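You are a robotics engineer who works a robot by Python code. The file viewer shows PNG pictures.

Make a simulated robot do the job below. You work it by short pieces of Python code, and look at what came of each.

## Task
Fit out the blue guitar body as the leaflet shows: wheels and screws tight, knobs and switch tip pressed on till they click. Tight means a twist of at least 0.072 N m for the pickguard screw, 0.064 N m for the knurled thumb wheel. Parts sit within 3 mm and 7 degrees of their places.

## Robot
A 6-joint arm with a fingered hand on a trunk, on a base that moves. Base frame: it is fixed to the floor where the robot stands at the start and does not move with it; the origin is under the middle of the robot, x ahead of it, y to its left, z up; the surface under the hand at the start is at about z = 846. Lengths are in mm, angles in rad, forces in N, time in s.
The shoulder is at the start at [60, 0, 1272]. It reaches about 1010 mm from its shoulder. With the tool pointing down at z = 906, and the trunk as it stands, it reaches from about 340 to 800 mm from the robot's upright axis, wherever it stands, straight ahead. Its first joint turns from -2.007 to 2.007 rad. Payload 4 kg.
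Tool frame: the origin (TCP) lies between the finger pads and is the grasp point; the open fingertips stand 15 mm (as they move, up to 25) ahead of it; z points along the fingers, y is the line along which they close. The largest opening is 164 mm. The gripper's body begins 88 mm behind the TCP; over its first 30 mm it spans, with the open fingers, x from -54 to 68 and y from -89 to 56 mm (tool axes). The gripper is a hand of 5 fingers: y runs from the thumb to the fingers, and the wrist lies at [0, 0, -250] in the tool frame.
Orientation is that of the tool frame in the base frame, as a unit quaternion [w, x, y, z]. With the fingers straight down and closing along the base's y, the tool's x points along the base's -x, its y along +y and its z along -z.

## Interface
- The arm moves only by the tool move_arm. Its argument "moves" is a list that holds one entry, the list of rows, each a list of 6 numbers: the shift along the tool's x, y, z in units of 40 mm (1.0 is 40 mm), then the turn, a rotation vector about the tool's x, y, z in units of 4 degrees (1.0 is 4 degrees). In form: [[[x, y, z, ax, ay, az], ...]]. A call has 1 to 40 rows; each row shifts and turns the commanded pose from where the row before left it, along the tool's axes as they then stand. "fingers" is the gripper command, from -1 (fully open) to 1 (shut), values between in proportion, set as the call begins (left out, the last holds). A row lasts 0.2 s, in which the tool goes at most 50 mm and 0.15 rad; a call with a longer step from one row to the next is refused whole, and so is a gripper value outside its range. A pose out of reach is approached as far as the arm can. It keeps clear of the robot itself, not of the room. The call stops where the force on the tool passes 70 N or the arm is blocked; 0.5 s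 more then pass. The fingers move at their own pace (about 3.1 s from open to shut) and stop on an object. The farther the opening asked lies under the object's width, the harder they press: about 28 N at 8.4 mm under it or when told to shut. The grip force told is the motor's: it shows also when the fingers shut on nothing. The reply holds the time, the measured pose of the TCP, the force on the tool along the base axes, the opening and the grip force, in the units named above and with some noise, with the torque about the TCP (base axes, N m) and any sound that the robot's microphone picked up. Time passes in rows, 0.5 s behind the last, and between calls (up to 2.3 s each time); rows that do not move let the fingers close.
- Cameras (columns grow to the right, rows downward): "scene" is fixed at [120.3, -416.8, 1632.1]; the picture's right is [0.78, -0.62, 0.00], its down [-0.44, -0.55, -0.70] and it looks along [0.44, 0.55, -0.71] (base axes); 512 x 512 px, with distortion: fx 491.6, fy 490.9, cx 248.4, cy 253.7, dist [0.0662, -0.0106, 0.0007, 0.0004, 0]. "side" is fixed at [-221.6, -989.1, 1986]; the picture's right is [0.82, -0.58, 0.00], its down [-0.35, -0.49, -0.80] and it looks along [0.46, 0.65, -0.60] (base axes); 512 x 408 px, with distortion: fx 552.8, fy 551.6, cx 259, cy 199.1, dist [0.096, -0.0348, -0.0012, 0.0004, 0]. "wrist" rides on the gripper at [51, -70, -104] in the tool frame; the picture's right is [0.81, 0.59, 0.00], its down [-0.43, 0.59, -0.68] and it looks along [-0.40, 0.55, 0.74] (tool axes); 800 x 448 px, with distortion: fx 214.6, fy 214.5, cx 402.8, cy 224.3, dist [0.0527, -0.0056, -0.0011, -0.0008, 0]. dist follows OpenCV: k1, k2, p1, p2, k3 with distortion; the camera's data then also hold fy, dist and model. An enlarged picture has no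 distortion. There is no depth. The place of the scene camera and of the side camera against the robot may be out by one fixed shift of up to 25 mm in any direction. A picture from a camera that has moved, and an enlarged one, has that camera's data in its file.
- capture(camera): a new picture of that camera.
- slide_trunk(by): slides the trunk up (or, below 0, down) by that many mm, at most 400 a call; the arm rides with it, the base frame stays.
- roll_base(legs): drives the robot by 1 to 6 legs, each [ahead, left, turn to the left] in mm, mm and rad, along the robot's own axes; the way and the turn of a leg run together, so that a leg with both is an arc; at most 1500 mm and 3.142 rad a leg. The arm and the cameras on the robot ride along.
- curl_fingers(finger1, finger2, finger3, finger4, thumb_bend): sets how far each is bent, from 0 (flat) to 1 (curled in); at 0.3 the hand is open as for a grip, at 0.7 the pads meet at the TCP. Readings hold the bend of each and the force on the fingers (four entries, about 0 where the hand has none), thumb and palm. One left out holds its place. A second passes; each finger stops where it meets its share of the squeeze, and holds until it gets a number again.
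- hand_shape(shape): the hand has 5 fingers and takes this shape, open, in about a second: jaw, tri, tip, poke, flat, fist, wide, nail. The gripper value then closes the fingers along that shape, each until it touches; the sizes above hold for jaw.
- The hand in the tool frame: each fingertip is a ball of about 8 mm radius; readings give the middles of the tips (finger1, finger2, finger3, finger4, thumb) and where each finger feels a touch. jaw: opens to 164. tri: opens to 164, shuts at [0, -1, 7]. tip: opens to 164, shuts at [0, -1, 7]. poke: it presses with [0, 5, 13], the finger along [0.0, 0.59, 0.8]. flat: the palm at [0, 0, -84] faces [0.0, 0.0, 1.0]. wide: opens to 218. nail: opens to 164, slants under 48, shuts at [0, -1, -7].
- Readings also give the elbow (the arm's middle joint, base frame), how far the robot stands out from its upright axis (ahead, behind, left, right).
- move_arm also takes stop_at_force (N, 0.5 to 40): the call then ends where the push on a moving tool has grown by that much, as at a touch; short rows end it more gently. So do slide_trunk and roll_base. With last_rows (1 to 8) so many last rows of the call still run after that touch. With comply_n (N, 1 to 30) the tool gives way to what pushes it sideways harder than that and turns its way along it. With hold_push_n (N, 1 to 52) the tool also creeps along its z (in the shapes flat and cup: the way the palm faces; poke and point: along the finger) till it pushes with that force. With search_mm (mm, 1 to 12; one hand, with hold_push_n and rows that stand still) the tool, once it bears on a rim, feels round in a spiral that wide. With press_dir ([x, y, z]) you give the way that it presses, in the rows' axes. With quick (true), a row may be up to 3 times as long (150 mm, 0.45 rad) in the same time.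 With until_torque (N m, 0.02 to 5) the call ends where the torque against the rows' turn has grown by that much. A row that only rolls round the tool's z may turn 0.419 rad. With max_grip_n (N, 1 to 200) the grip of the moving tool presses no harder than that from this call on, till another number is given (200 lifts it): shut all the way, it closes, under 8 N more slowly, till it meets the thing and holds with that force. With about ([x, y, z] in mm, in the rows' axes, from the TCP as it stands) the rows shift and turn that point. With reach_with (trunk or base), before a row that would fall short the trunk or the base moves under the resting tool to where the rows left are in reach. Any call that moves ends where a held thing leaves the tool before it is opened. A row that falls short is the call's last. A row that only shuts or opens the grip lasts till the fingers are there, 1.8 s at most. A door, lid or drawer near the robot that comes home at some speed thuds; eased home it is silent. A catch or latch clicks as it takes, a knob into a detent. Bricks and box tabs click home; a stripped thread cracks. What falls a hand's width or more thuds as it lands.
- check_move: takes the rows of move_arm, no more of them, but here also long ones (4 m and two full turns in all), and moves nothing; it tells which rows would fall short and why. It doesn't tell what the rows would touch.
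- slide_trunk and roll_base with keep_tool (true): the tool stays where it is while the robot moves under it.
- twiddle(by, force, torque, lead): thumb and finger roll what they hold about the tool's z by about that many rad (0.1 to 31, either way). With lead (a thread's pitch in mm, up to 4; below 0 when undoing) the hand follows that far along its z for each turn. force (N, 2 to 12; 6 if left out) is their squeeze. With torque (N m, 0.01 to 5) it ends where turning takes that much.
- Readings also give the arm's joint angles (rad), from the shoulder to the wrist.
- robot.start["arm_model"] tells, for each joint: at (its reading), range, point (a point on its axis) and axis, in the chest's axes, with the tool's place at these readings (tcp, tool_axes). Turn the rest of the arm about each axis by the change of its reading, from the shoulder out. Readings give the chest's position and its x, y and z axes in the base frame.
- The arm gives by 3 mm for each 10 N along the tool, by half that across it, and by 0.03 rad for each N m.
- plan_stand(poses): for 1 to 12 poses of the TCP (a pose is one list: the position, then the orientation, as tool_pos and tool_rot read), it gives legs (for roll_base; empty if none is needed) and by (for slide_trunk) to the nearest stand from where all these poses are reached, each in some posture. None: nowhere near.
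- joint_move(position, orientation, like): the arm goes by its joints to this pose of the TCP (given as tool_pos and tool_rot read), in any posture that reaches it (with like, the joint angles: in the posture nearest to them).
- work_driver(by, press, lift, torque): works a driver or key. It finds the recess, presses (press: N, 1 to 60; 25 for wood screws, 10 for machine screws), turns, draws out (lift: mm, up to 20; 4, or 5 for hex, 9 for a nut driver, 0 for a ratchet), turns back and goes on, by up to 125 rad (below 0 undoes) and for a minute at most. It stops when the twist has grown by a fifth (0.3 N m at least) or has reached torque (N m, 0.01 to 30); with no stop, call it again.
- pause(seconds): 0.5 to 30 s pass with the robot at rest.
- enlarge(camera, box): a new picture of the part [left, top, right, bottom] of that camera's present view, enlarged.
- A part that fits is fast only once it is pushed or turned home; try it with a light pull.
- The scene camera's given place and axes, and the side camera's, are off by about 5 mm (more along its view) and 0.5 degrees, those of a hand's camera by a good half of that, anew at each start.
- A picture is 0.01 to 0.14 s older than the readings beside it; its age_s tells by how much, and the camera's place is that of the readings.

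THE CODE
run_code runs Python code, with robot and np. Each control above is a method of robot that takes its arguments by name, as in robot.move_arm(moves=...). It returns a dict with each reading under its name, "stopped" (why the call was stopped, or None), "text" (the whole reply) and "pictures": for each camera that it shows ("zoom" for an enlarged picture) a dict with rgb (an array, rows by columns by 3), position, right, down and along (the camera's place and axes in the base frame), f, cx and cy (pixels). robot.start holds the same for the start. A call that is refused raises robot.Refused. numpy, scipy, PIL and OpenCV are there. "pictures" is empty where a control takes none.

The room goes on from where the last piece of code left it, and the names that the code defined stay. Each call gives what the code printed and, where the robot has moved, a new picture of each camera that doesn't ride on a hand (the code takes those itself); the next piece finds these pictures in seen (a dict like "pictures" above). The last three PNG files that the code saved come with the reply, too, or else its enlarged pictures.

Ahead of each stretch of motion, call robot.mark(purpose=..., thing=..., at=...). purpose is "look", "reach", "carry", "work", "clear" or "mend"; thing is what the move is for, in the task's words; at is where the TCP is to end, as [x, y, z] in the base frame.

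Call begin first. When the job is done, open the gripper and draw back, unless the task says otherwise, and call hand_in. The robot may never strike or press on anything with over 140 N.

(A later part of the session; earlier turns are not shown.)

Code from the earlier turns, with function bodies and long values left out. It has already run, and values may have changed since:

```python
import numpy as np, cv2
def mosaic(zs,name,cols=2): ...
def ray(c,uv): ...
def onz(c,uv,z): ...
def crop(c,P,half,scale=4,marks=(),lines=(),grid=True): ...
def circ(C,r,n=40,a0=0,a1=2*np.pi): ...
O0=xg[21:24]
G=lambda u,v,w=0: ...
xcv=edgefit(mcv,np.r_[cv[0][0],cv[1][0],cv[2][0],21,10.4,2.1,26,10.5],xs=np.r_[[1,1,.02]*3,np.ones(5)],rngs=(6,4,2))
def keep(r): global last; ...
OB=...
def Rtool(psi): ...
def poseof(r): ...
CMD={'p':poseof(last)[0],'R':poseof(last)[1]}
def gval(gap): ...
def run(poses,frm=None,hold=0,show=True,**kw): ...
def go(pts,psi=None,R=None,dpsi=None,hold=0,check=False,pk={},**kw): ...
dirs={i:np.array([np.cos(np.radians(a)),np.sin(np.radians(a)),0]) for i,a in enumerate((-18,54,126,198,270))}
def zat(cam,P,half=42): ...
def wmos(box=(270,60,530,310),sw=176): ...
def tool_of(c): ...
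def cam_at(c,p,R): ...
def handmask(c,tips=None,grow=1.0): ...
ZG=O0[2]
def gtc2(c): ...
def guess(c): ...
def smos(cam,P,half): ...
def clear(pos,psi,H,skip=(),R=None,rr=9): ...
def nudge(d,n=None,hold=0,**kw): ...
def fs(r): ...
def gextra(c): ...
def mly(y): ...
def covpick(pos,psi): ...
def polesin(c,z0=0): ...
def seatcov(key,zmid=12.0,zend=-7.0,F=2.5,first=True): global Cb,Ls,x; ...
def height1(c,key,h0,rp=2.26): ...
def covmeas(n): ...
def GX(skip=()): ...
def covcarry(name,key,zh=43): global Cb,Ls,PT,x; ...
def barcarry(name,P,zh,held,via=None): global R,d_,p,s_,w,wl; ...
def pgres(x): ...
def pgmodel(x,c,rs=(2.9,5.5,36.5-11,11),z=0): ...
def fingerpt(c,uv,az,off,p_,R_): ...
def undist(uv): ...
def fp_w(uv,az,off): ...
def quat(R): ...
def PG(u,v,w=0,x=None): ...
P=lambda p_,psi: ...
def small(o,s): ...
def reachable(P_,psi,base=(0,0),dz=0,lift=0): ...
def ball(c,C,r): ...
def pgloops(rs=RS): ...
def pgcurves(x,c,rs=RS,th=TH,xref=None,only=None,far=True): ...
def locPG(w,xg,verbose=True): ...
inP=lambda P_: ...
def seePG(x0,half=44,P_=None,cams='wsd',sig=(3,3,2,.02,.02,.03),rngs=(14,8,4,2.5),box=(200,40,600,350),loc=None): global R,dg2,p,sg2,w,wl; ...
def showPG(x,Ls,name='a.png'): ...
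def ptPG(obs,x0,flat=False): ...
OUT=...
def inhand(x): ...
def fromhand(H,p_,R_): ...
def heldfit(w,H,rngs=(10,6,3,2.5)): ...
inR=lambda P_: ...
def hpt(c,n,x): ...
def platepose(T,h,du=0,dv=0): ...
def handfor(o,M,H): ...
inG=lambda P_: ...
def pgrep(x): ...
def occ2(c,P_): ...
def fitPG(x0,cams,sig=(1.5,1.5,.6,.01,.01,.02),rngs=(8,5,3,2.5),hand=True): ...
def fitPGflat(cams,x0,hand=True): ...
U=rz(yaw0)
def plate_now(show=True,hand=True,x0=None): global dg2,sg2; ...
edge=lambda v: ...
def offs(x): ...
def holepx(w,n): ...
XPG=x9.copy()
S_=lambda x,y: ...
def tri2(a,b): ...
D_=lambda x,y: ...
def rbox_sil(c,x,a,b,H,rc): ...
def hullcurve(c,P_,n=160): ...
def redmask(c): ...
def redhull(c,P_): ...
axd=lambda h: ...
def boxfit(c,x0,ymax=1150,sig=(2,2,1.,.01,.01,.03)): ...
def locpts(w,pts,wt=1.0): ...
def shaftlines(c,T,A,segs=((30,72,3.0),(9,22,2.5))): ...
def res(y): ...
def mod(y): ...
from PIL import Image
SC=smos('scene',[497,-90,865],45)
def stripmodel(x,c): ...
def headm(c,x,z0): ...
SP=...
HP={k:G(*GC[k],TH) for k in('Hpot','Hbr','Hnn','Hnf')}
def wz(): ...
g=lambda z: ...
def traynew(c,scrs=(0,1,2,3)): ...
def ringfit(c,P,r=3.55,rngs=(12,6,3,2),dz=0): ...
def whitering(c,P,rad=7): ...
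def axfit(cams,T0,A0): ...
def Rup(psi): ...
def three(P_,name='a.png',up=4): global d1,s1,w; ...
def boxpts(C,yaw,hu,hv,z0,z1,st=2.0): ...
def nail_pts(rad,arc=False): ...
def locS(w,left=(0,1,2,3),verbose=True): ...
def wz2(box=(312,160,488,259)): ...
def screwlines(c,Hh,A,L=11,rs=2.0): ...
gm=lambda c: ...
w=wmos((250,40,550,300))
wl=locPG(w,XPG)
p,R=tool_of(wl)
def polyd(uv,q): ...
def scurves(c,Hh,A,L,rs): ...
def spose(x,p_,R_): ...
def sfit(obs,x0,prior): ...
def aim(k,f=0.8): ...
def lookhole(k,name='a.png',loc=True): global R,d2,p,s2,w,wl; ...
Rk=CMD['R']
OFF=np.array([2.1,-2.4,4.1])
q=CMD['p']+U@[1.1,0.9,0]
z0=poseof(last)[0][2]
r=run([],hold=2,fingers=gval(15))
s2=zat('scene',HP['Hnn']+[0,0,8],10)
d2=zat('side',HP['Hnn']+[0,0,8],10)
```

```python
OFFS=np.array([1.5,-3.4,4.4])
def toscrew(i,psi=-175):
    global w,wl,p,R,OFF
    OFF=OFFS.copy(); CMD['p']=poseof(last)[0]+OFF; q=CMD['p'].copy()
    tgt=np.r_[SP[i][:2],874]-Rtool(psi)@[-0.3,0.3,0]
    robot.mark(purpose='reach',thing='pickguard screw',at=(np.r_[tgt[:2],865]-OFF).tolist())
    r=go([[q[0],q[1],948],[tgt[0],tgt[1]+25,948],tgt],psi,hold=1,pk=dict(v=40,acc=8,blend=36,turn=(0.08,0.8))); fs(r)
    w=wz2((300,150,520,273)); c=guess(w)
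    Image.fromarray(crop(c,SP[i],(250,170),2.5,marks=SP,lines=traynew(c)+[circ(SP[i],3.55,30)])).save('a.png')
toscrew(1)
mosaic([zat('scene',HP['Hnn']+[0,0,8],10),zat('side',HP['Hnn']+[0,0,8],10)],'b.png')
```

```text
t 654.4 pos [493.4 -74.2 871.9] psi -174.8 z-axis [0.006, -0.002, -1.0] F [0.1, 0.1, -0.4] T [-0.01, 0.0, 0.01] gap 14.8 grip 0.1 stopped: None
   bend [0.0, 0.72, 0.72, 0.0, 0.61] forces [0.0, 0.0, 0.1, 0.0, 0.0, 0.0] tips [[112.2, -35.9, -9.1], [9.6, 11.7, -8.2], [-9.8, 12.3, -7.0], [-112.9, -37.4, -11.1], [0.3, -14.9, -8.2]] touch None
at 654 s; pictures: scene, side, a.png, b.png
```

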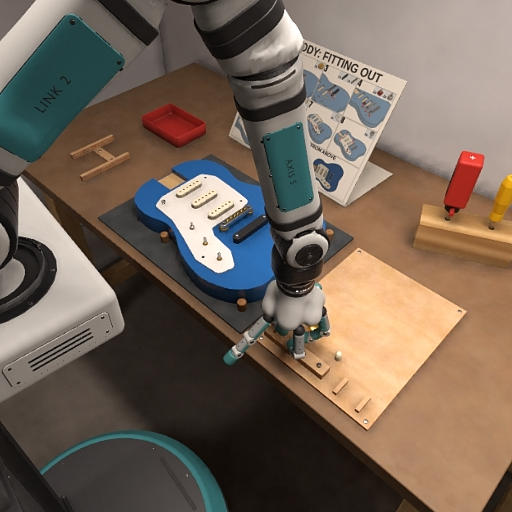

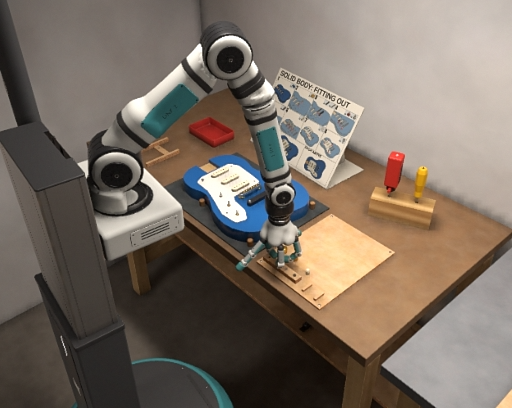

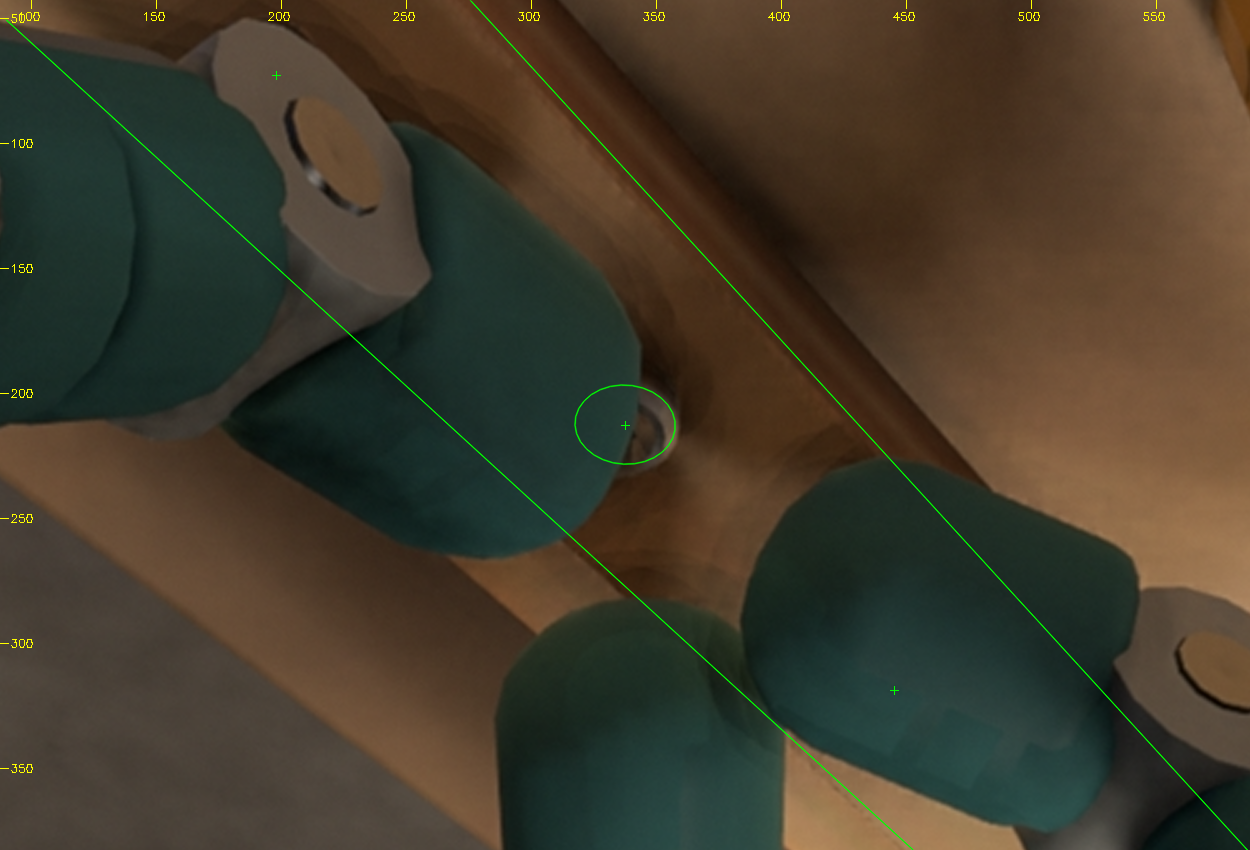

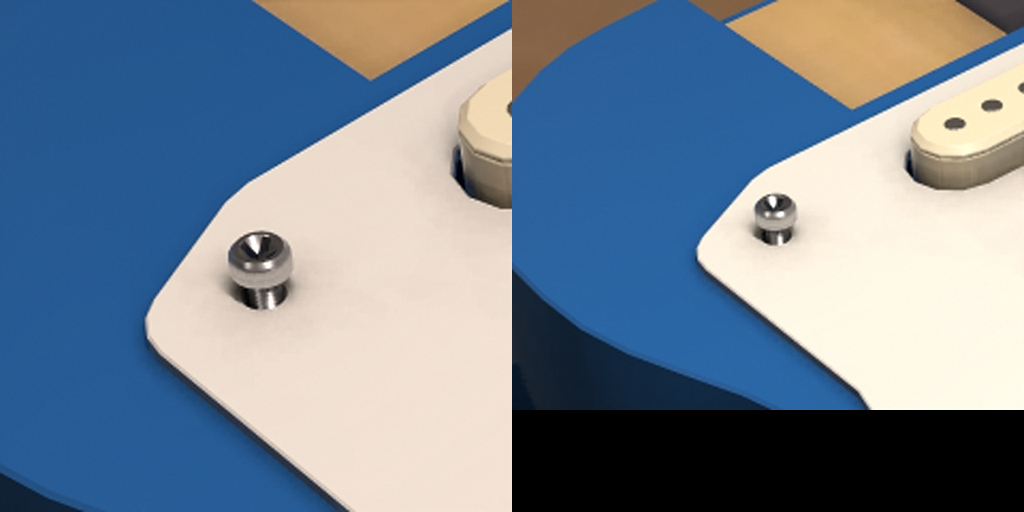

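```python
c=guess(w); print(tool_of(c)[0],CMD['p'])
def pickscrew(i,px):
    global w,wl,p,R,Rk
    c=guess(w); q_=onz(c,px,SP[i][2]); p,R=tool_of(c); d=q_-(p+R@[-0.3,0.3,0]); print('offset',d)
    Rk=CMD['R']; q=CMD['p']+np.r_[d[:2],0]; h=p[2]-864.8
    st=list(np.arange(2.5,h-2.5,2.5))+list(np.arange(h-2.4,h+4,1.2))
    r=run([(q-[0,0,s],Rk) for s in st],stop_at_force=3); fs(r); CMD['R']=Rk
    w=wz2(); Image.fromarray(crop(guess(w),SP[i],(200,140),2.5,marks=[SP[i]])).save('a.png')
    return r
r=pickscrew(1,(338,216))
```

```text
[495.19 -77.08 876.4 ] [493.37 -76.82 874.  ]
offset [-2.16 -0.43 -7.5 ]
t 656.7 pos [490.2 -74.5 859.4] psi -174.8 z-axis [0.006, -0.002, -1.0] F [0.5, 0.2, 0.3] T [0.04, -0.02, 0.0] gap 15.0 grip 0.0 stopped: stopped in row 9: the force on the tool changed by as much as was asked; the commanded pose now lies on the row's line, as far along as the tool got
   bend [0.0, 0.72, 0.72, 0.0, 0.61] forces [0.0, 0.0, 0.1, 0.0, 0.6, 0.0] tips [[112.2, -35.9, -9.1], [9.6, 11.7, -8.2], [-9.2, 11.6, -8.7], [-112.9, -37.4, -11.1], [0.3, -14.9, -8.2]] touch [None, None, None, None, [0.5, -15.5, 0.3]]
at 657 s; pictures: scene, side, a.png
```

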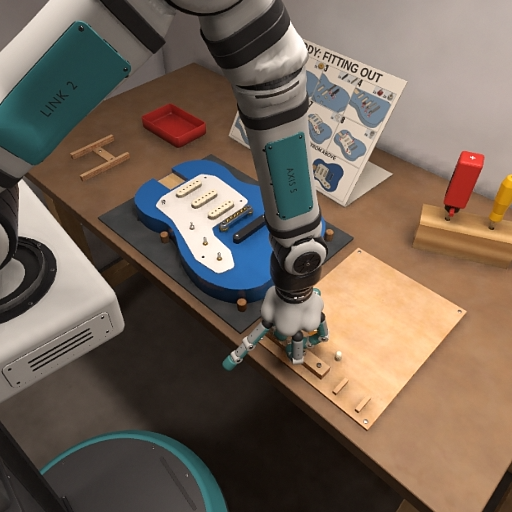

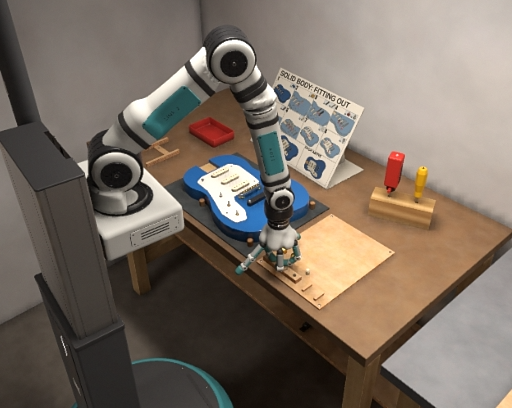

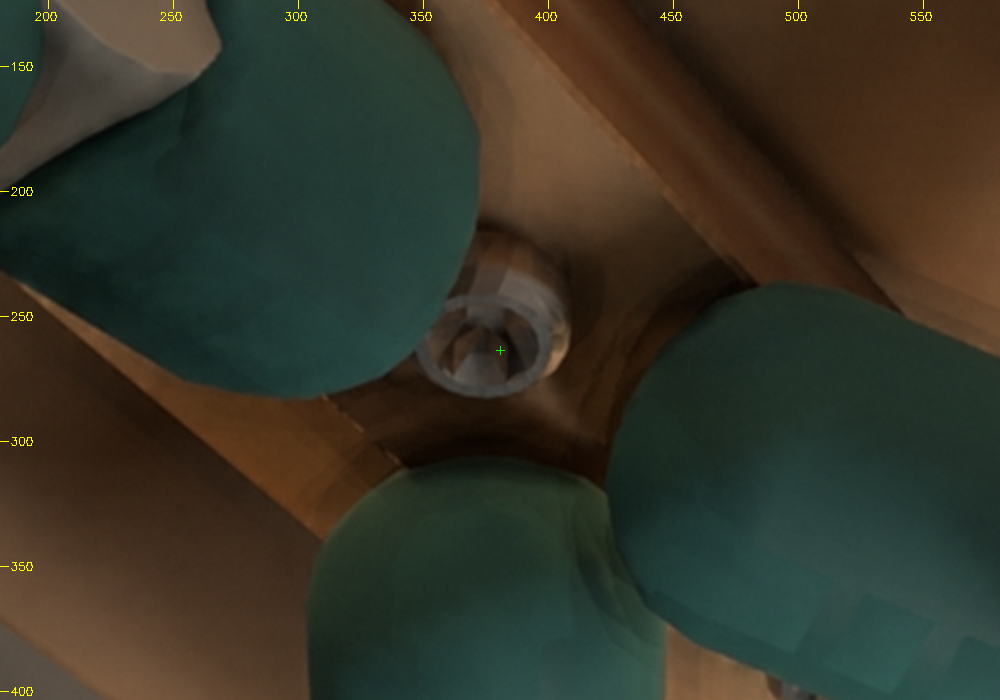

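```python
c=guess(w); pt,Rt=tool_of(c); print(Rt.T@(onz(c,(374.5,262),pt[2]+3.6)-pt))
def pinchscrew():
    r=run([],hold=5,fingers=1,max_grip_n=5,hold_push_n=3); fs(r); CMD['R']=Rk; CMD['p']=poseof(r)[0]+OFF
    return r
r=pinchscrew()
robot.mark(purpose='carry',thing='pickguard screw',at=(HP['Hnf']+[0,0,6]-OFF).tolist())
r=nudge([0,0,16],n=5); fs(r)
w=wmos((200,60,600,400)); ct=cam_at(w,np.zeros(3),np.eye(3))
Image.fromarray(crop(ct,(w['rgb'].shape[1]//2,w['rgb'].shape[0]//2),(800,700),0.7,marks=[np.array(t) for t in last['fingertips']])).save('a.png')
p,R=poseof(last); p=p+OFF
s2=zat('scene',p+[0,0,25],42); d2=zat('side',p+[0,0,25],42); mosaic([crop(s2,(256,256),256,1.5),crop(d2,(256,205),(256,205),1.5)],'b.png')
```

```text
[-0.02 -0.49 -3.6 ]
t 658.6 pos [490.8 -75.  860.7] psi -174.8 z-axis [0.006, -0.002, -1.0] F [0.6, 1.6, 2.5] T [-0.03, 0.03, -0.01] gap 3.2 grip 4.9 stopped: None
   bend [0.18, 0.74, 0.75, 0.17, 0.63] forces [0.1, 4.6, 1.6, 0.1, 6.7, 0.0] tips [[98.5, -32.1, 1.1], [5.2, 9.6, -7.5], [-5.9, 7.1, -6.9], [-99.8, -32.3, 0.0], [0.5, -10.0, -7.3]] touch [None, [2.5, 3.6, -1.6], [-1.5, 4.4, -1.6], None, [0.6, -5.3, -2.1]]
t 660.1 pos [490.6 -76.2 876.4] psi -174.8 z-axis [0.006, -0.002, -1.0] F [-0.2, -0.4, 0.2] T [-0.01, 0.0, 0.02] gap 2.6 grip 5.2 stopped: None
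   bend [0.18, 0.74, 0.74, 0.24, 0.64] forces [0.0, 4.0, 2.9, 0.0, 4.1, 0.1] tips [[98.5, -32.1, 1.1], [6.4, 8.3, -6.9], [-6.2, 6.5, -7.2], [-93.5, -30.0, 3.1], [-0.2, -8.9, -7.1]] touch [None, [2.9, 3.8, 0.1], [-1.7, 4.3, 0.1], None, [1.1, -4.1, 0.6]]
at 660 s; pictures: scene, side, a.png, b.png
```

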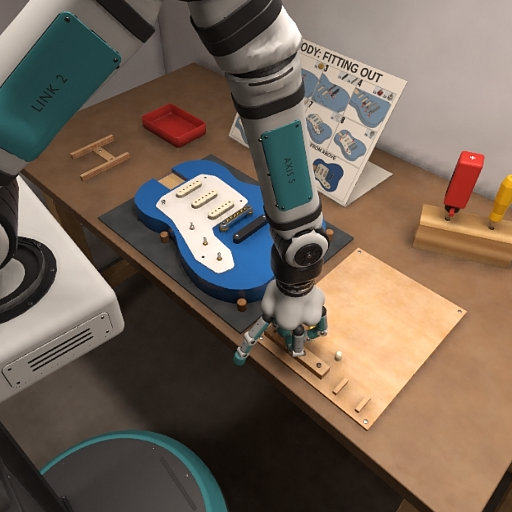

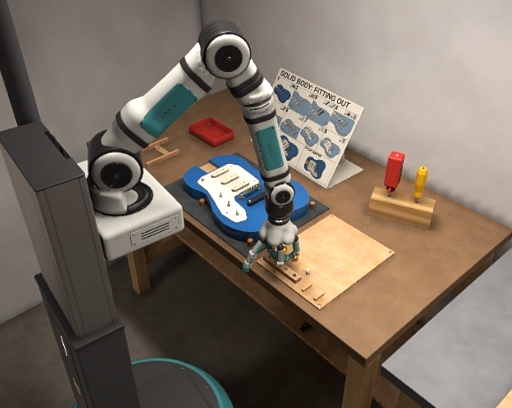

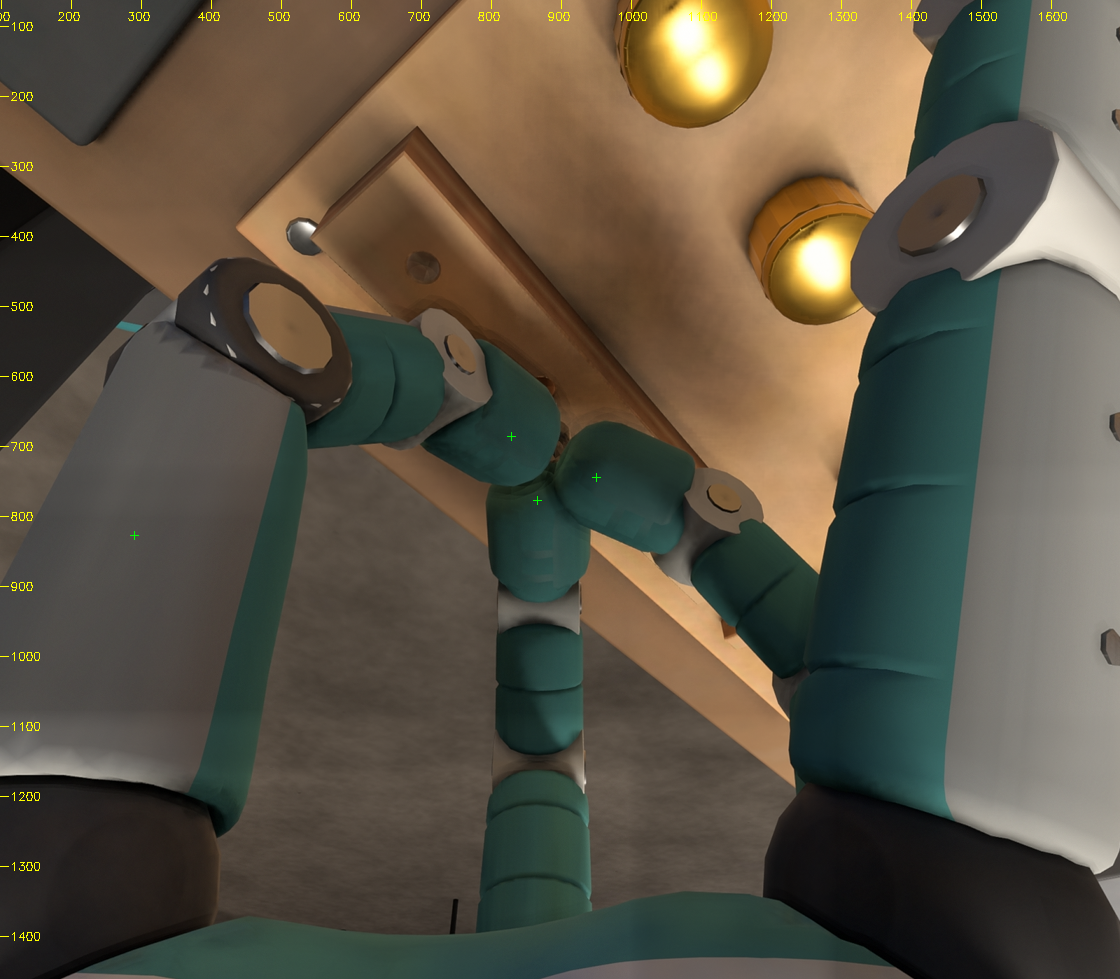

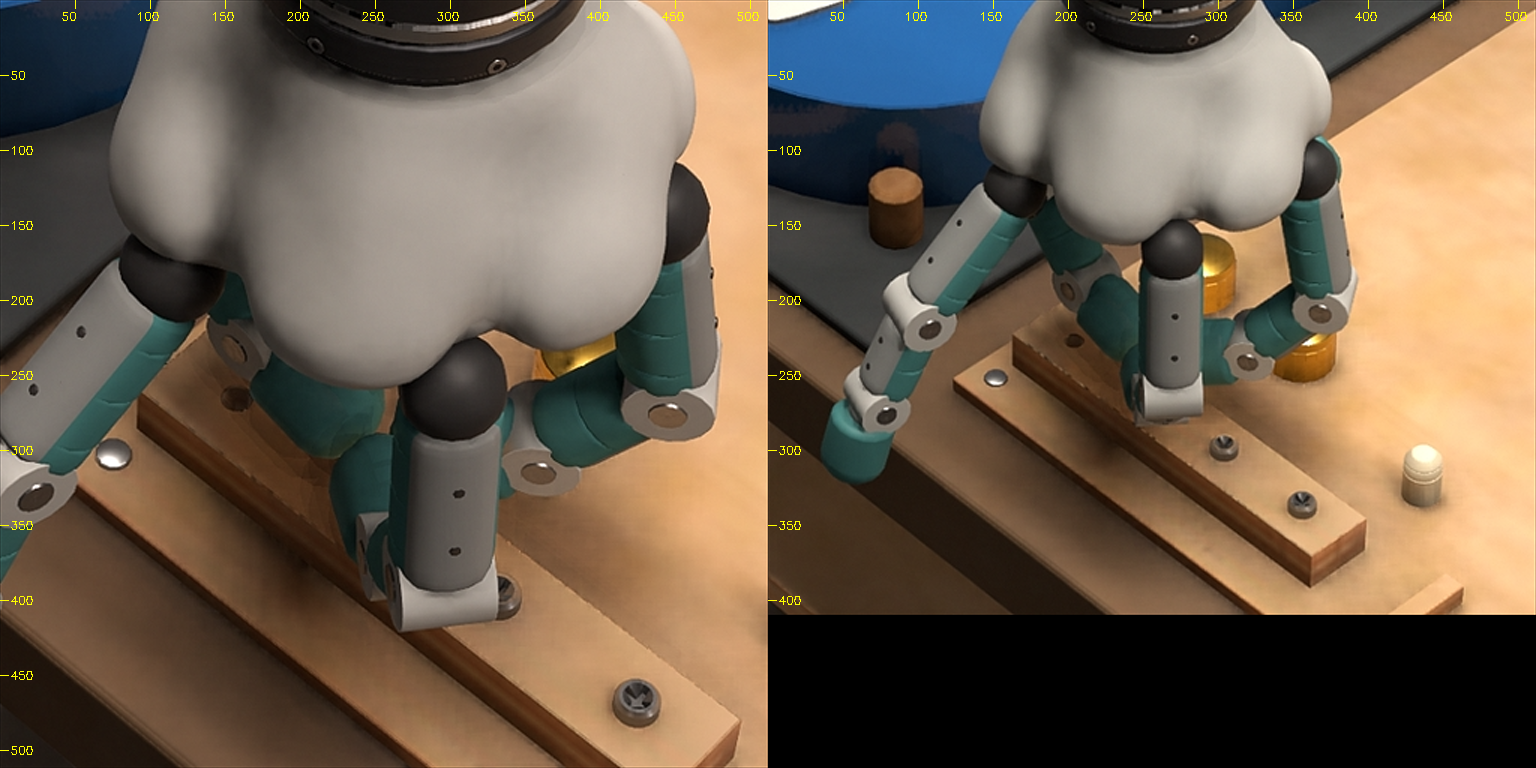

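```python
r=keep(robot.curl_fingers(finger1=0,finger4=0)); fs(r)
def onplane(c,uv,i,off,p_=np.zeros(3),R_=np.eye(3)):
    d=dirs[i]; n=np.cross(d,[0,0,1.]); C=R_.T@(c['position']-p_); v=R_.T@ray(c,uv); s=np.sign(C@n); t=(s*off-C@n)/(v@n); Q_=C+t*v; return np.round([Q_@d,Q_[2]],1)
print('f2 DIP',onplane(ct,(1132,775),1,8.5),onplane(s2,(358,314),1,8.5,p,R),onplane(d2,(320,241),1,8.5,p,R))
print('f2 PIP',onplane(s2,(445,276),1,10,p,R),onplane(d2,(368,209),1,10,p,R))
print('thumb DIP',onplane(ct,(756,567),4,8.5),onplane(s2,(156,233),4,8.5,p,R),'PIP',onplane(ct,(515,530),4,11))
print('f4 PIP',onplane(d2,(108,219),3,10,p,R),'DIP',onplane(d2,(79,277),3,8.5,p,R))
```

```text
bend [0.18, 0.74, 0.74, 0.17, 0.64] forces [0.0, 2.7, 1.3, 0.0, 3.3, 0.0] tips [[97.3, -32.0, 2.0], [5.8, 8.4, -7.0], [-7.3, 7.1, -8.2], [-101.0, -33.0, -2.4], [0.1, -9.2, -8.1]] touch [None, [4.3, 3.7, 0.3], [-1.4, 3.5, 0.0], None, [0.8, -4.0, 0.0]]
f2 DIP [ 31.6 -14. ] [ 31.2 -16.4] [ 32.4 -14.6]
f2 PIP [ 53.4 -42.4] [ 54.3 -40.4]
thumb DIP [ 30.6 -15.7] [ 30.  -15.1] PIP [ 53.4 -42.5]
f4 PIP [ 77.7 -50.9] DIP [ 91.8 -18.9]
at 661 s; pictures: scene, side
```

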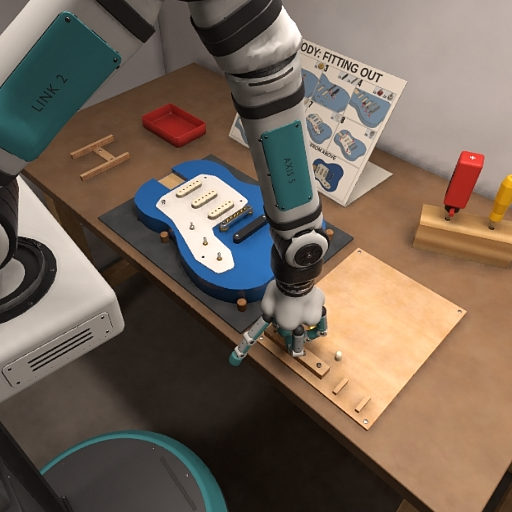

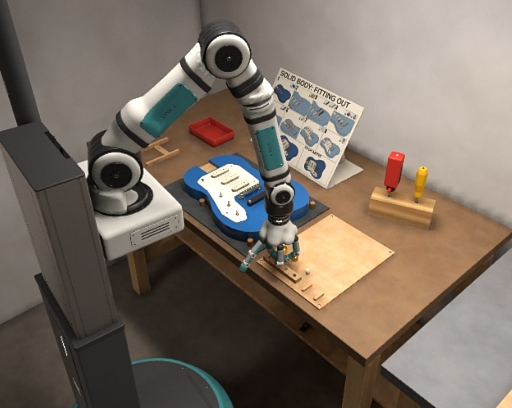

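```python
def nail_pts(rad=9.5):
    P_=[];S_=[]
    for i in(1,2,4):
        d=dirs[i]; ch=[d*rad+[0,0,-7.5],d*(rad+21.5)+[0,0,-15],d*(rad*0.45+49.3)+[0,0,-42],d*52+[0,0,-90]]
        for a,b in zip(ch[:-1],ch[1:]): P_+=list(np.linspace(a,b,8))
    for i in(0,3):
        d=dirs[i]
        for ch in([d*101+[0,0,1],d*93+[0,0,-20],d*78+[0,0,-51],d*52+[0,0,-90]],[d*118+[0,0,-11],d*55+[0,0,-90]],[d*110+[0,0,-4],d*55+[0,0,-90]]):
            for a,b in zip(ch[:-1],ch[1:]): S_+=list(np.linspace(a,b,10))
    return np.array(P_),np.array(S_)
def stad(v,hu,r_,z):
    u,vv=np.meshgrid(np.arange(-hu-r_,hu+r_+.1,1.),np.arange(-r_,r_+.1,1.)); m=np.hypot(np.maximum(abs(u)-hu,0),vv)<=r_
    return np.concatenate([np.stack([u[m],vv[m]+v,0*u[m]+z_],1)@U.T+O0 for z_ in(z,z-4)])
print(xcv)
for k,v in(('covB',0),('covM',54.04),('covN',108.12)): OB[k]=stad(v,xcv[12] if False else 31,10.5,12.7)
OB['sHnn']=boxpts(HP['Hnn'],0,4,4,0,ZG+11.8)
SCN=np.array(SC['position'])
for k in('Hnf','Hbr','Hpot'):
    P_=HP[k]; azs=np.degrees(np.arctan2(*(SCN-P_)[[1,0]]))%360; print(k,'scene az %.0f'%azs); out=[]
    for ps in range(-200,100,6):
        a=clear(P_+[0,0,6],ps,nail_pts(10),skip=['plate','body']); b=clear(P_+[0,0,6],ps,nail_pts(14.5)[:1],skip=['plate','body'])
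        if min(a[0][0],a[1][0],b[0][0])>-1.5: print('   psi',ps,'theta %.0f'%((ps+180-azs)%360),a,b)
```

```text
[ 747.73 -132.44    0.12  752.52 -172.21    0.12  751.67 -214.51    0.1    23.59   10.43    2.26   25.25    9.82]
Hnf scene az 237
   psi -176 theta 127 [(0.9, 'covN'), (23.7, 'covN')] [(0.1, 'covN')]
   psi -170 theta 133 [(2.5, 'covN'), (14.5, 'covN')] [(1.7, 'covN')]
   psi -164 theta 139 [(4.0, 'covN'), (5.4, 'covN')] [(3.4, 'covN')]
   psi -140 theta 163 [(9.3, 'covN'), (-0.8, 'covN')] [(9.6, 'covN')]
   psi -134 theta 169 [(8.3, 'covN'), (6.7, 'covM')] [(8.6, 'covN')]
   psi -98 theta 205 [(-0.0, 'covN'), (0.5, 'covB')] [(-1.1, 'covN')]
   psi -32 theta 271 [(0.9, 'covN'), (23.7, 'covN')] [(0.1, 'covN')]
   psi -26 theta 277 [(2.5, 'covN'), (14.5, 'covN')] [(1.7, 'covN')]
   psi -20 theta 283 [(4.0, 'covN'), (5.4, 'covN')] [(3.4, 'covN')]
   psi 4 theta 307 [(9.3, 'covN'), (-0.8, 'covN')] [(9.6, 'covN')]
   psi 10 theta 313 [(8.3, 'covN'), (6.7, 'covM')] [(8.6, 'covN')]
   psi 46 theta 349 [(-0.0, 'covN'), (0.5, 'covB')] [(-1.1, 'covN')]
Hbr scene az 232
Hpot scene az 239
   psi -140 theta 161 [(7.5, 'pot2G'), (5.8, 'covB')] [(7.4, 'pot2G')]
   psi -134 theta 167 [(5.5, 'pot2G'), (-0.5, 'switchG')] [(5.3, 'pot2G')]
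   psi -122 theta 179 [(-0.4, 'pot2G'), (0.5, 'switchG')] [(-0.8, 'pot2G')]
   psi -62 theta 239 [(0.7, 'pot1G'), (28.6, 'd1')] [(-0.5, 'pot1G')]
   psi -56 theta 245 [(3.6, 'pot1G'), (34.0, 'd1')] [(3.0, 'pot1G')]
   psi -50 theta 251 [(6.7, 'pot1G'), (41.1, 'd1')] [(6.3, 'pot1G')]
   psi -44 theta 257 [(9.9, 'pot1G'), (46.4, 'pot2G')] [(9.7, 'pot1G')]
   psi -38 theta 263 [(8.3, 'pot1G'), (45.5, 'pot2G')] [(8.0, 'pot1G')]
   psi -32 theta 269 [(5.1, 'pot1G'), (45.3, 'pot2G')] [(4.6, 'pot1G')]
   psi -26 theta 275 [(2.1, 'pot1G'), (44.3, 'tailG')] [(1.3, 'pot1G')]
   psi 76 theta 17 [(7.5, 'pot2G'), (5.8, 'covB')] [(7.4, 'pot2G')]
   psi 82 theta 23 [(10.2, 'pot2G'), (-0.5, 'switchG')] [(10.2, 'pot2G')]
   psi 94 theta 35 [(14.4, 'pot1G'), (0.5, 'switchG')] [(14.4, 'pot1G')]
at 661 s; pictures: none, as the robot has not moved
```

```python
for k,v in(('covB',0),('covM',53.9),('covN',107.8)): OB[k]=stad(v,25,10.4,12.7)
s_=smos('scene',G(20,40,10),48); Image.fromarray(crop(s_,G(20,30,10),(280,230),2,marks=[q_ for k in('covB','covM','covN','bridgeG') for q_ in OB[k][OB[k][:,2]>OB[k][:,2].max()-1][::23]],grid=False)).save('a.png')
for k in('Hnf','Hbr','Hpot'):
    P_=HP[k]; azs=np.degrees(np.arctan2(*(SCN-P_)[[1,0]]))%360; print(k,'scene az %.0f'%azs); out=[]
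    for ps in range(-236,100,4):
        a=clear(P_+[0,0,6],ps,nail_pts(10),skip=['plate','body']); b=clear(P_+[0,0,6],ps,nail_pts(14.5)[:1],skip=['plate','body']); th=(ps+180-azs)%360
        if min(a[0][0],a[1][0],b[0][0])>0.5 and (k=='Hbr' or 155<th<235 or th>305 or th<25): print('   psi',ps,'theta %.0f'%th,a,b)
```

```text
Hnf scene az 237
   psi -140 theta 163 [(14.3, 'covN'), (1.1, 'covN')] [(14.5, 'covN')]
   psi -136 theta 167 [(13.6, 'covN'), (6.0, 'covN')] [(13.5, 'covN')]
   psi -132 theta 171 [(12.7, 'covN'), (5.2, 'covM')] [(12.5, 'covN')]
   psi 4 theta 307 [(14.3, 'covN'), (1.1, 'covN')] [(14.5, 'covN')]
   psi 8 theta 311 [(13.6, 'covN'), (6.0, 'covN')] [(13.5, 'covN')]
   psi 12 theta 315 [(12.7, 'covN'), (5.2, 'covM')] [(12.5, 'covN')]
Hbr scene az 232
   psi 80 theta 28 [(1.6, 'covB'), (2.9, 'tailG')] [(0.6, 'covB')]
   psi 84 theta 32 [(2.7, 'covB'), (8.1, 'tailG')] [(1.8, 'covB')]
   psi 88 theta 36 [(1.6, 'covB'), (14.0, 'tailG')] [(0.6, 'covB')]
Hpot scene az 239
   psi -144 theta 157 [(5.6, 'pot2G'), (3.5, 'covB')] [(5.4, 'pot2G')]
   psi -140 theta 161 [(7.5, 'pot2G'), (8.3, 'switchG')] [(7.4, 'pot2G')]
   psi -136 theta 165 [(6.5, 'pot2G'), (2.4, 'switchG')] [(6.4, 'pot2G')]
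   psi 72 theta 13 [(5.6, 'pot2G'), (3.5, 'covB')] [(5.4, 'pot2G')]
   psi 76 theta 17 [(7.5, 'pot2G'), (8.3, 'switchG')] [(7.4, 'pot2G')]
   psi 80 theta 21 [(9.3, 'pot2G'), (2.4, 'switchG')] [(9.2, 'pot2G')]
at 661 s; pictures: a.png
```

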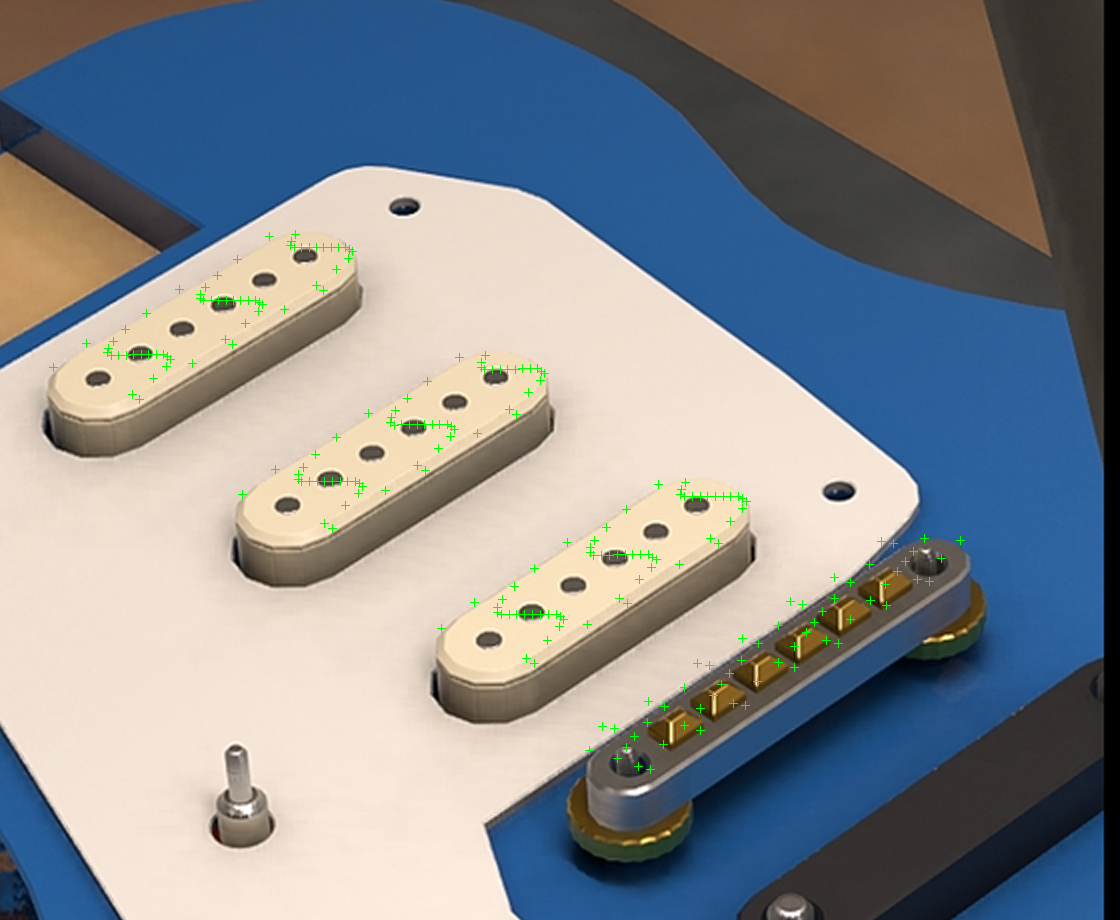

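```python
OB['bridgeG']=np.r_[stad(-47.8,37,6.3,20),stad(-47.8,25,3.5,23)]
P_=HP['Hbr']
for ps in range(-236,100,4):
    a=clear(P_+[0,0,7],ps,nail_pts(10),skip=['plate','body']); b=clear(P_+[0,0,7],ps,nail_pts(13.5)[:1],skip=['plate','body']); th=(ps+180-232)%360
    if min(a[0][0],a[1][0],b[0][0])>-2: print('   psi',ps,'theta %.0f'%th,a,b)
def carryscrew(k,psi,up=21,via=None):
    global OFF
    P_=HP[k]; q=poseof(last)[0]+OFF; CMD['p']=q; tgt=P_+[0,0,up]; d=(tgt-q)[:2]; d=d/np.linalg.norm(d)
    robot.mark(purpose='carry',thing='pickguard screw',at=(P_+[0,0,6]-OFF).tolist())
    r=go([[q[0],q[1]+5,952],[*(tgt[:2]-d*25),952],tgt],psi,hold=2,pk=dict(v=32,acc=5,blend=45,turn=(0.15,0.85))); fs(r)
    OFF=np.array([2.1,-2.4,4.1]); CMD['p']=CMD['p']+OFF-OFFS
xS=np.array([0.8,0,2.0,0,0,9.6,2.37])
carryscrew('Hnf',-128)
lookhole('Hnf')
Image.fromarray(crop(wl,HP['Hnf'],(500,400),1,marks=[HP['Hnf']],lines=wl['V'])).save('b.png')
```

```text
psi -216 theta 92 [(0.8, 'covB'), (-1.1, 'covN')] [(-0.3, 'covB')]
   psi -212 theta 96 [(1.4, 'covB'), (0.5, 'covN')] [(0.5, 'covB')]
   psi -208 theta 100 [(2.3, 'covB'), (-0.5, 'covM')] [(1.4, 'covB')]
   psi -180 theta 128 [(3.8, 'bridgeG'), (1.6, 'covM')] [(1.5, 'bridgeG')]
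   psi -176 theta 132 [(2.5, 'bridgeG'), (8.5, 'covM')] [(0.1, 'bridgeG')]
   psi -172 theta 136 [(1.3, 'bridgeG'), (6.3, 'covB')] [(-1.1, 'bridgeG')]
   psi -152 theta 156 [(1.2, 'bridgeG'), (2.3, 'covB')] [(-1.2, 'bridgeG')]
   psi -148 theta 160 [(2.4, 'bridgeG'), (6.5, 'covB')] [(0.4, 'bridgeG')]
   psi -144 theta 164 [(3.9, 'bridgeG'), (2.2, 'wheelN')] [(2.1, 'bridgeG')]
   psi -120 theta 188 [(0.8, 'covB'), (-0.8, 'bridgeG')] [(-0.2, 'covB')]
   psi -68 theta 240 [(1.4, 'covB'), (-1.6, 'tailG')] [(0.5, 'covB')]
   psi -64 theta 244 [(2.3, 'covB'), (-0.5, 'covM')] [(1.4, 'covB')]
   psi -36 theta 272 [(3.8, 'bridgeG'), (1.6, 'covM')] [(1.5, 'bridgeG')]
   psi -32 theta 276 [(2.5, 'bridgeG'), (8.5, 'covM')] [(0.1, 'bridgeG')]
   psi -28 theta 280 [(1.3, 'bridgeG'), (6.3, 'covB')] [(-1.1, 'bridgeG')]
   psi -8 theta 300 [(1.2, 'bridgeG'), (2.3, 'covB')] [(-1.2, 'bridgeG')]
   psi -4 theta 304 [(2.4, 'bridgeG'), (6.5, 'covB')] [(0.4, 'bridgeG')]
   psi 0 theta 308 [(3.9, 'bridgeG'), (2.2, 'wheelN')] [(2.1, 'bridgeG')]
   psi 24 theta 332 [(0.8, 'covB'), (-0.8, 'bridgeG')] [(-0.2, 'covB')]
   psi 76 theta 24 [(1.4, 'covB'), (-1.6, 'tailG')] [(0.5, 'covB')]
   psi 80 theta 28 [(2.3, 'covB'), (3.2, 'tailG')] [(1.4, 'covB')]
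   psi 84 theta 32 [(3.3, 'covB'), (8.4, 'tailG')] [(2.6, 'covB')]
   psi 88 theta 36 [(2.3, 'covB'), (14.2, 'tailG')] [(1.5, 'covB')]
   psi 92 theta 40 [(1.5, 'covB'), (20.0, 'tailG')] [(0.5, 'covB')]
   psi 96 theta 44 [(0.8, 'covB'), (25.9, 'tailG')] [(-0.2, 'covB')]
t 666.9 pos [635.1 388.9 912. ] psi -127.9 z-axis [0.008, -0.003, -1.0] F [-0.3, -0.2, -1.2] T [-0.02, 0.03, -0.01] gap 87.1 grip 3.8 stopped: None
   bend [0.17, 0.74, 0.74, 0.16, 0.64] forces [0.0, 2.7, 1.3, 0.1, 3.2, 0.1] tips [[98.8, -32.1, 0.6], [7.6, 7.7, -7.1], [-7.3, 7.1, -8.2], [-101.0, -33.0, -2.4], [0.1, -9.2, -8.1]] touch [None, [4.1, 3.4, 0.2], [-2.1, 4.0, -0.1], None, [0.9, -4.3, 0.2]]
edgefit n 51 med|r| 0.76 inl 0.57
located [638.04 385.15 915.17] psi -127.95 [0.0069, -0.0019] minus reading [ 2.94 -3.75  3.17] in plate [ 59.99 118.05  18.9 ]
tip rel hole [1.34 2.39 7.3 ] head [ 1.28  2.42 16.9 ]
at 667 s; pictures: scene, side, a.png, b.png
```

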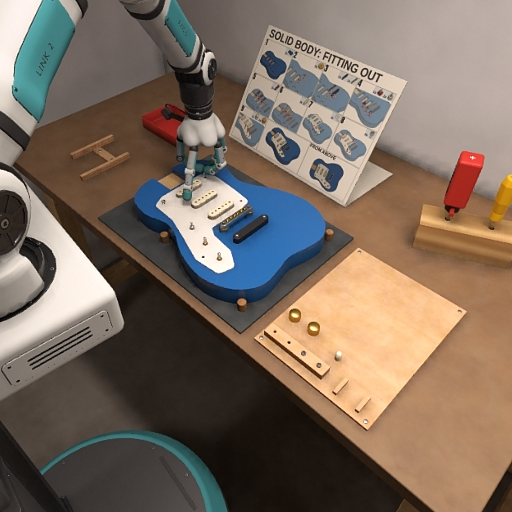

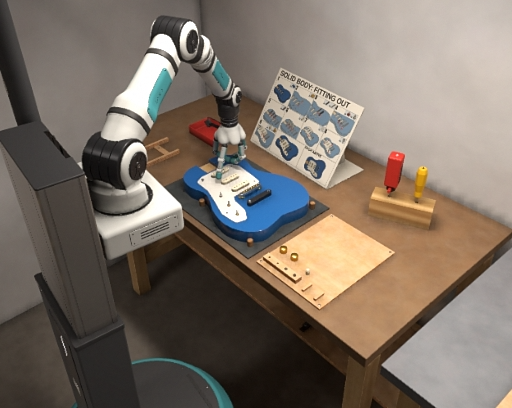

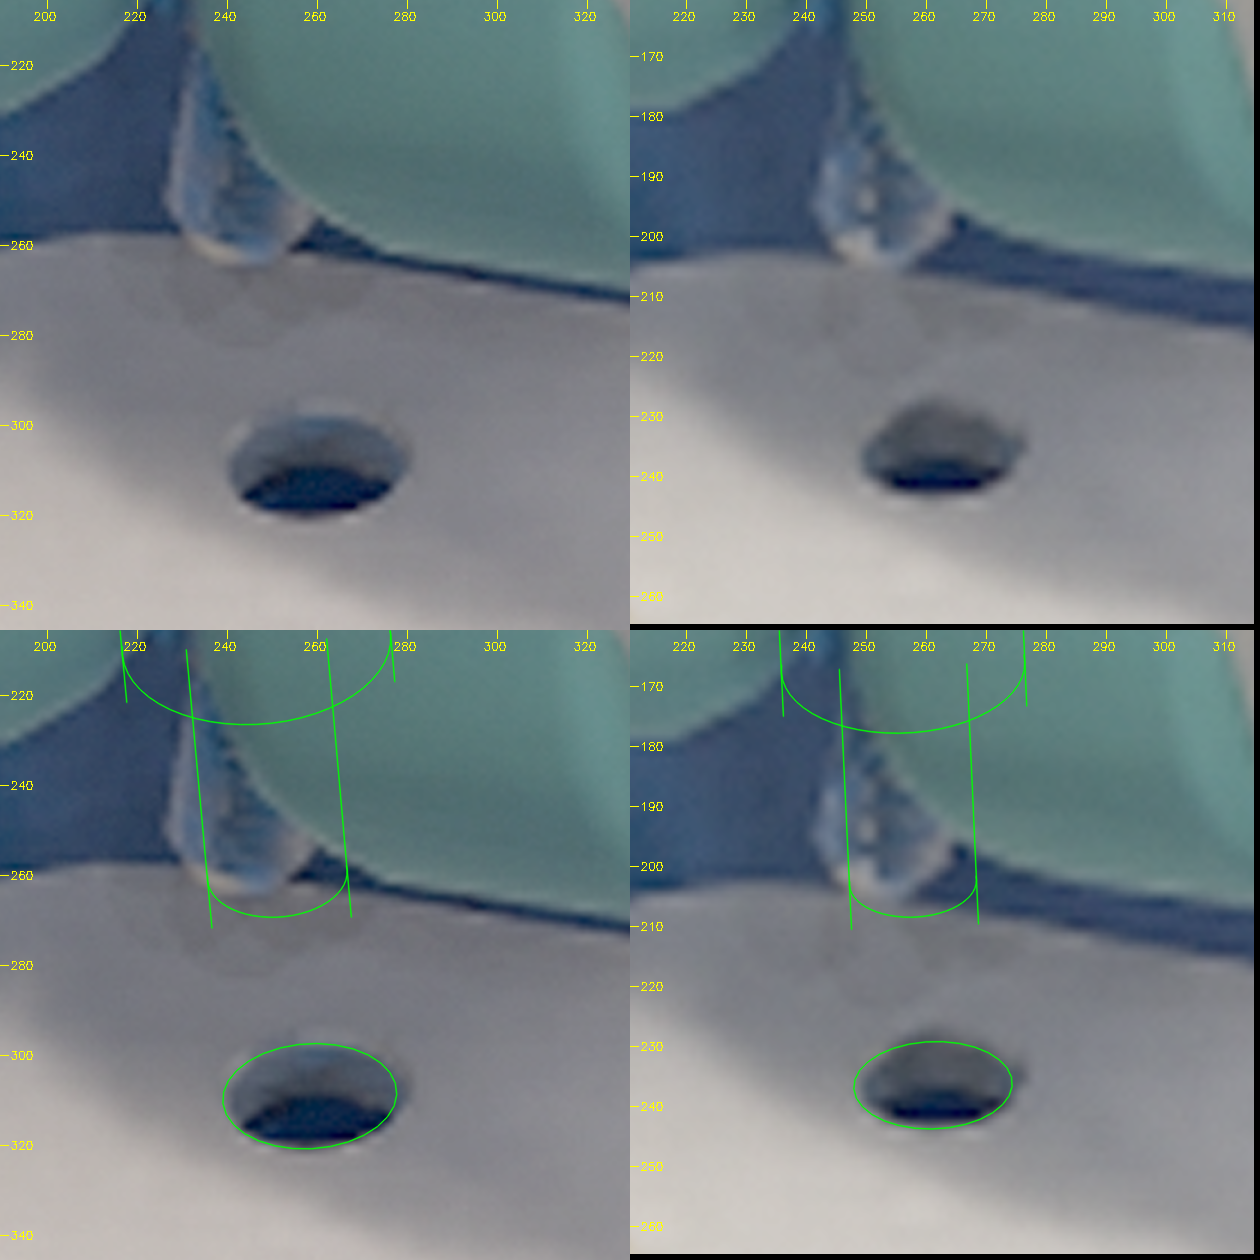

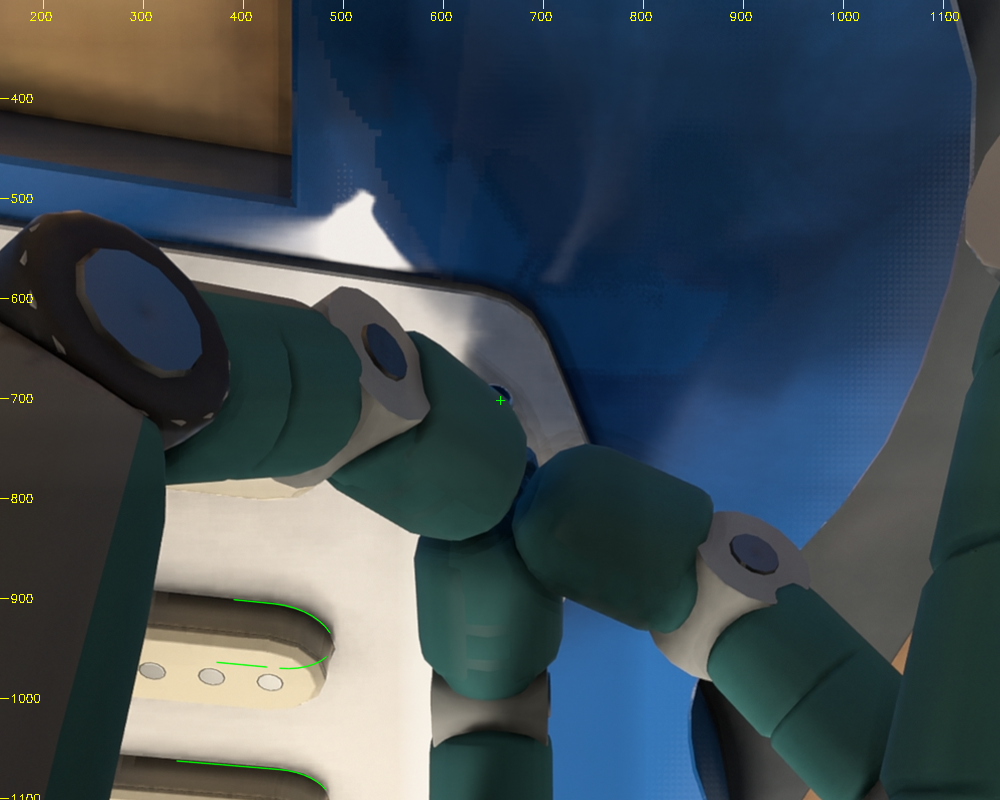

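```python
print(np.array(OUT).shape, XPG)
c=guess(w); m=handmask(c,grow=1.2); im=w['rgb'].copy(); im[m]=im[m]//2
Image.fromarray(crop(dict(c,rgb=im),HP['Hnf'],(640,520),0.8,lines=GX()+gtc2(c)+gextra(c)+pgcurves(XPG,c))).save('a.png')
```

```text
(19, 2) [593.31 260.51 896.27   0.     0.     0.13]
at 667 s; pictures: a.png
```

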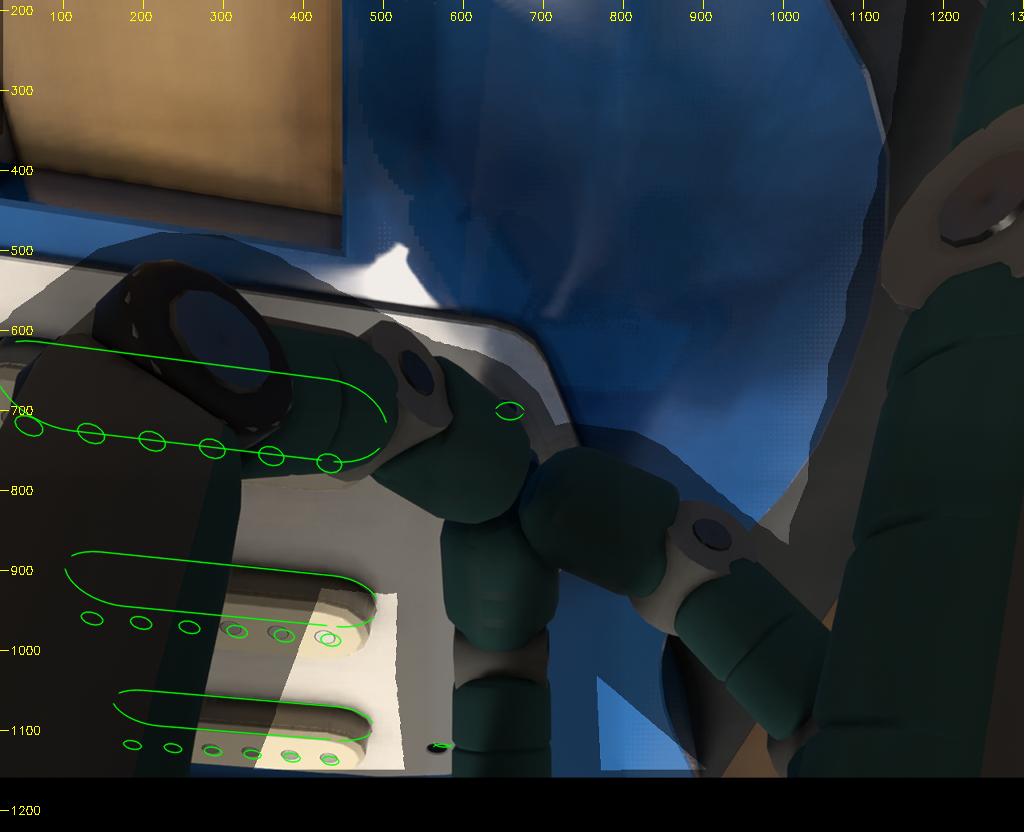

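```python
OUTW=np.array([PG(u,v,0,XPG) for u,v in OUT]); print(np.round(inG(OUTW)[:,:2],1).tolist())
poles=GX()[4:]
Image.fromarray(crop(s_,G(20,30,10),(280,230),2.4,lines=[np.r_[OUTW,OUTW[:1]]]+poles+[circ(aim(k,1),2.96,30) for k in HP],grid=False)).save('a.png')
```

```text
[[-90.6, 115.5], [-86.6, 120.6], [-60.7, 133.7], [58.3, 134.2], [63.3, 131.2], [78.4, 104.3], [79.0, 96.3], [68.9, -14.8], [64.0, -20.8], [37.5, -25.4], [-52.5, -25.8], [-63.9, -46.4], [-71.7, -101.4], [-95.5, -138.0], [-103.5, -140.5], [-129.6, -132.6], [-134.1, -125.7], [-137.3, -70.7], [-94.9, 54.5]]
at 667 s; pictures: a.png
```

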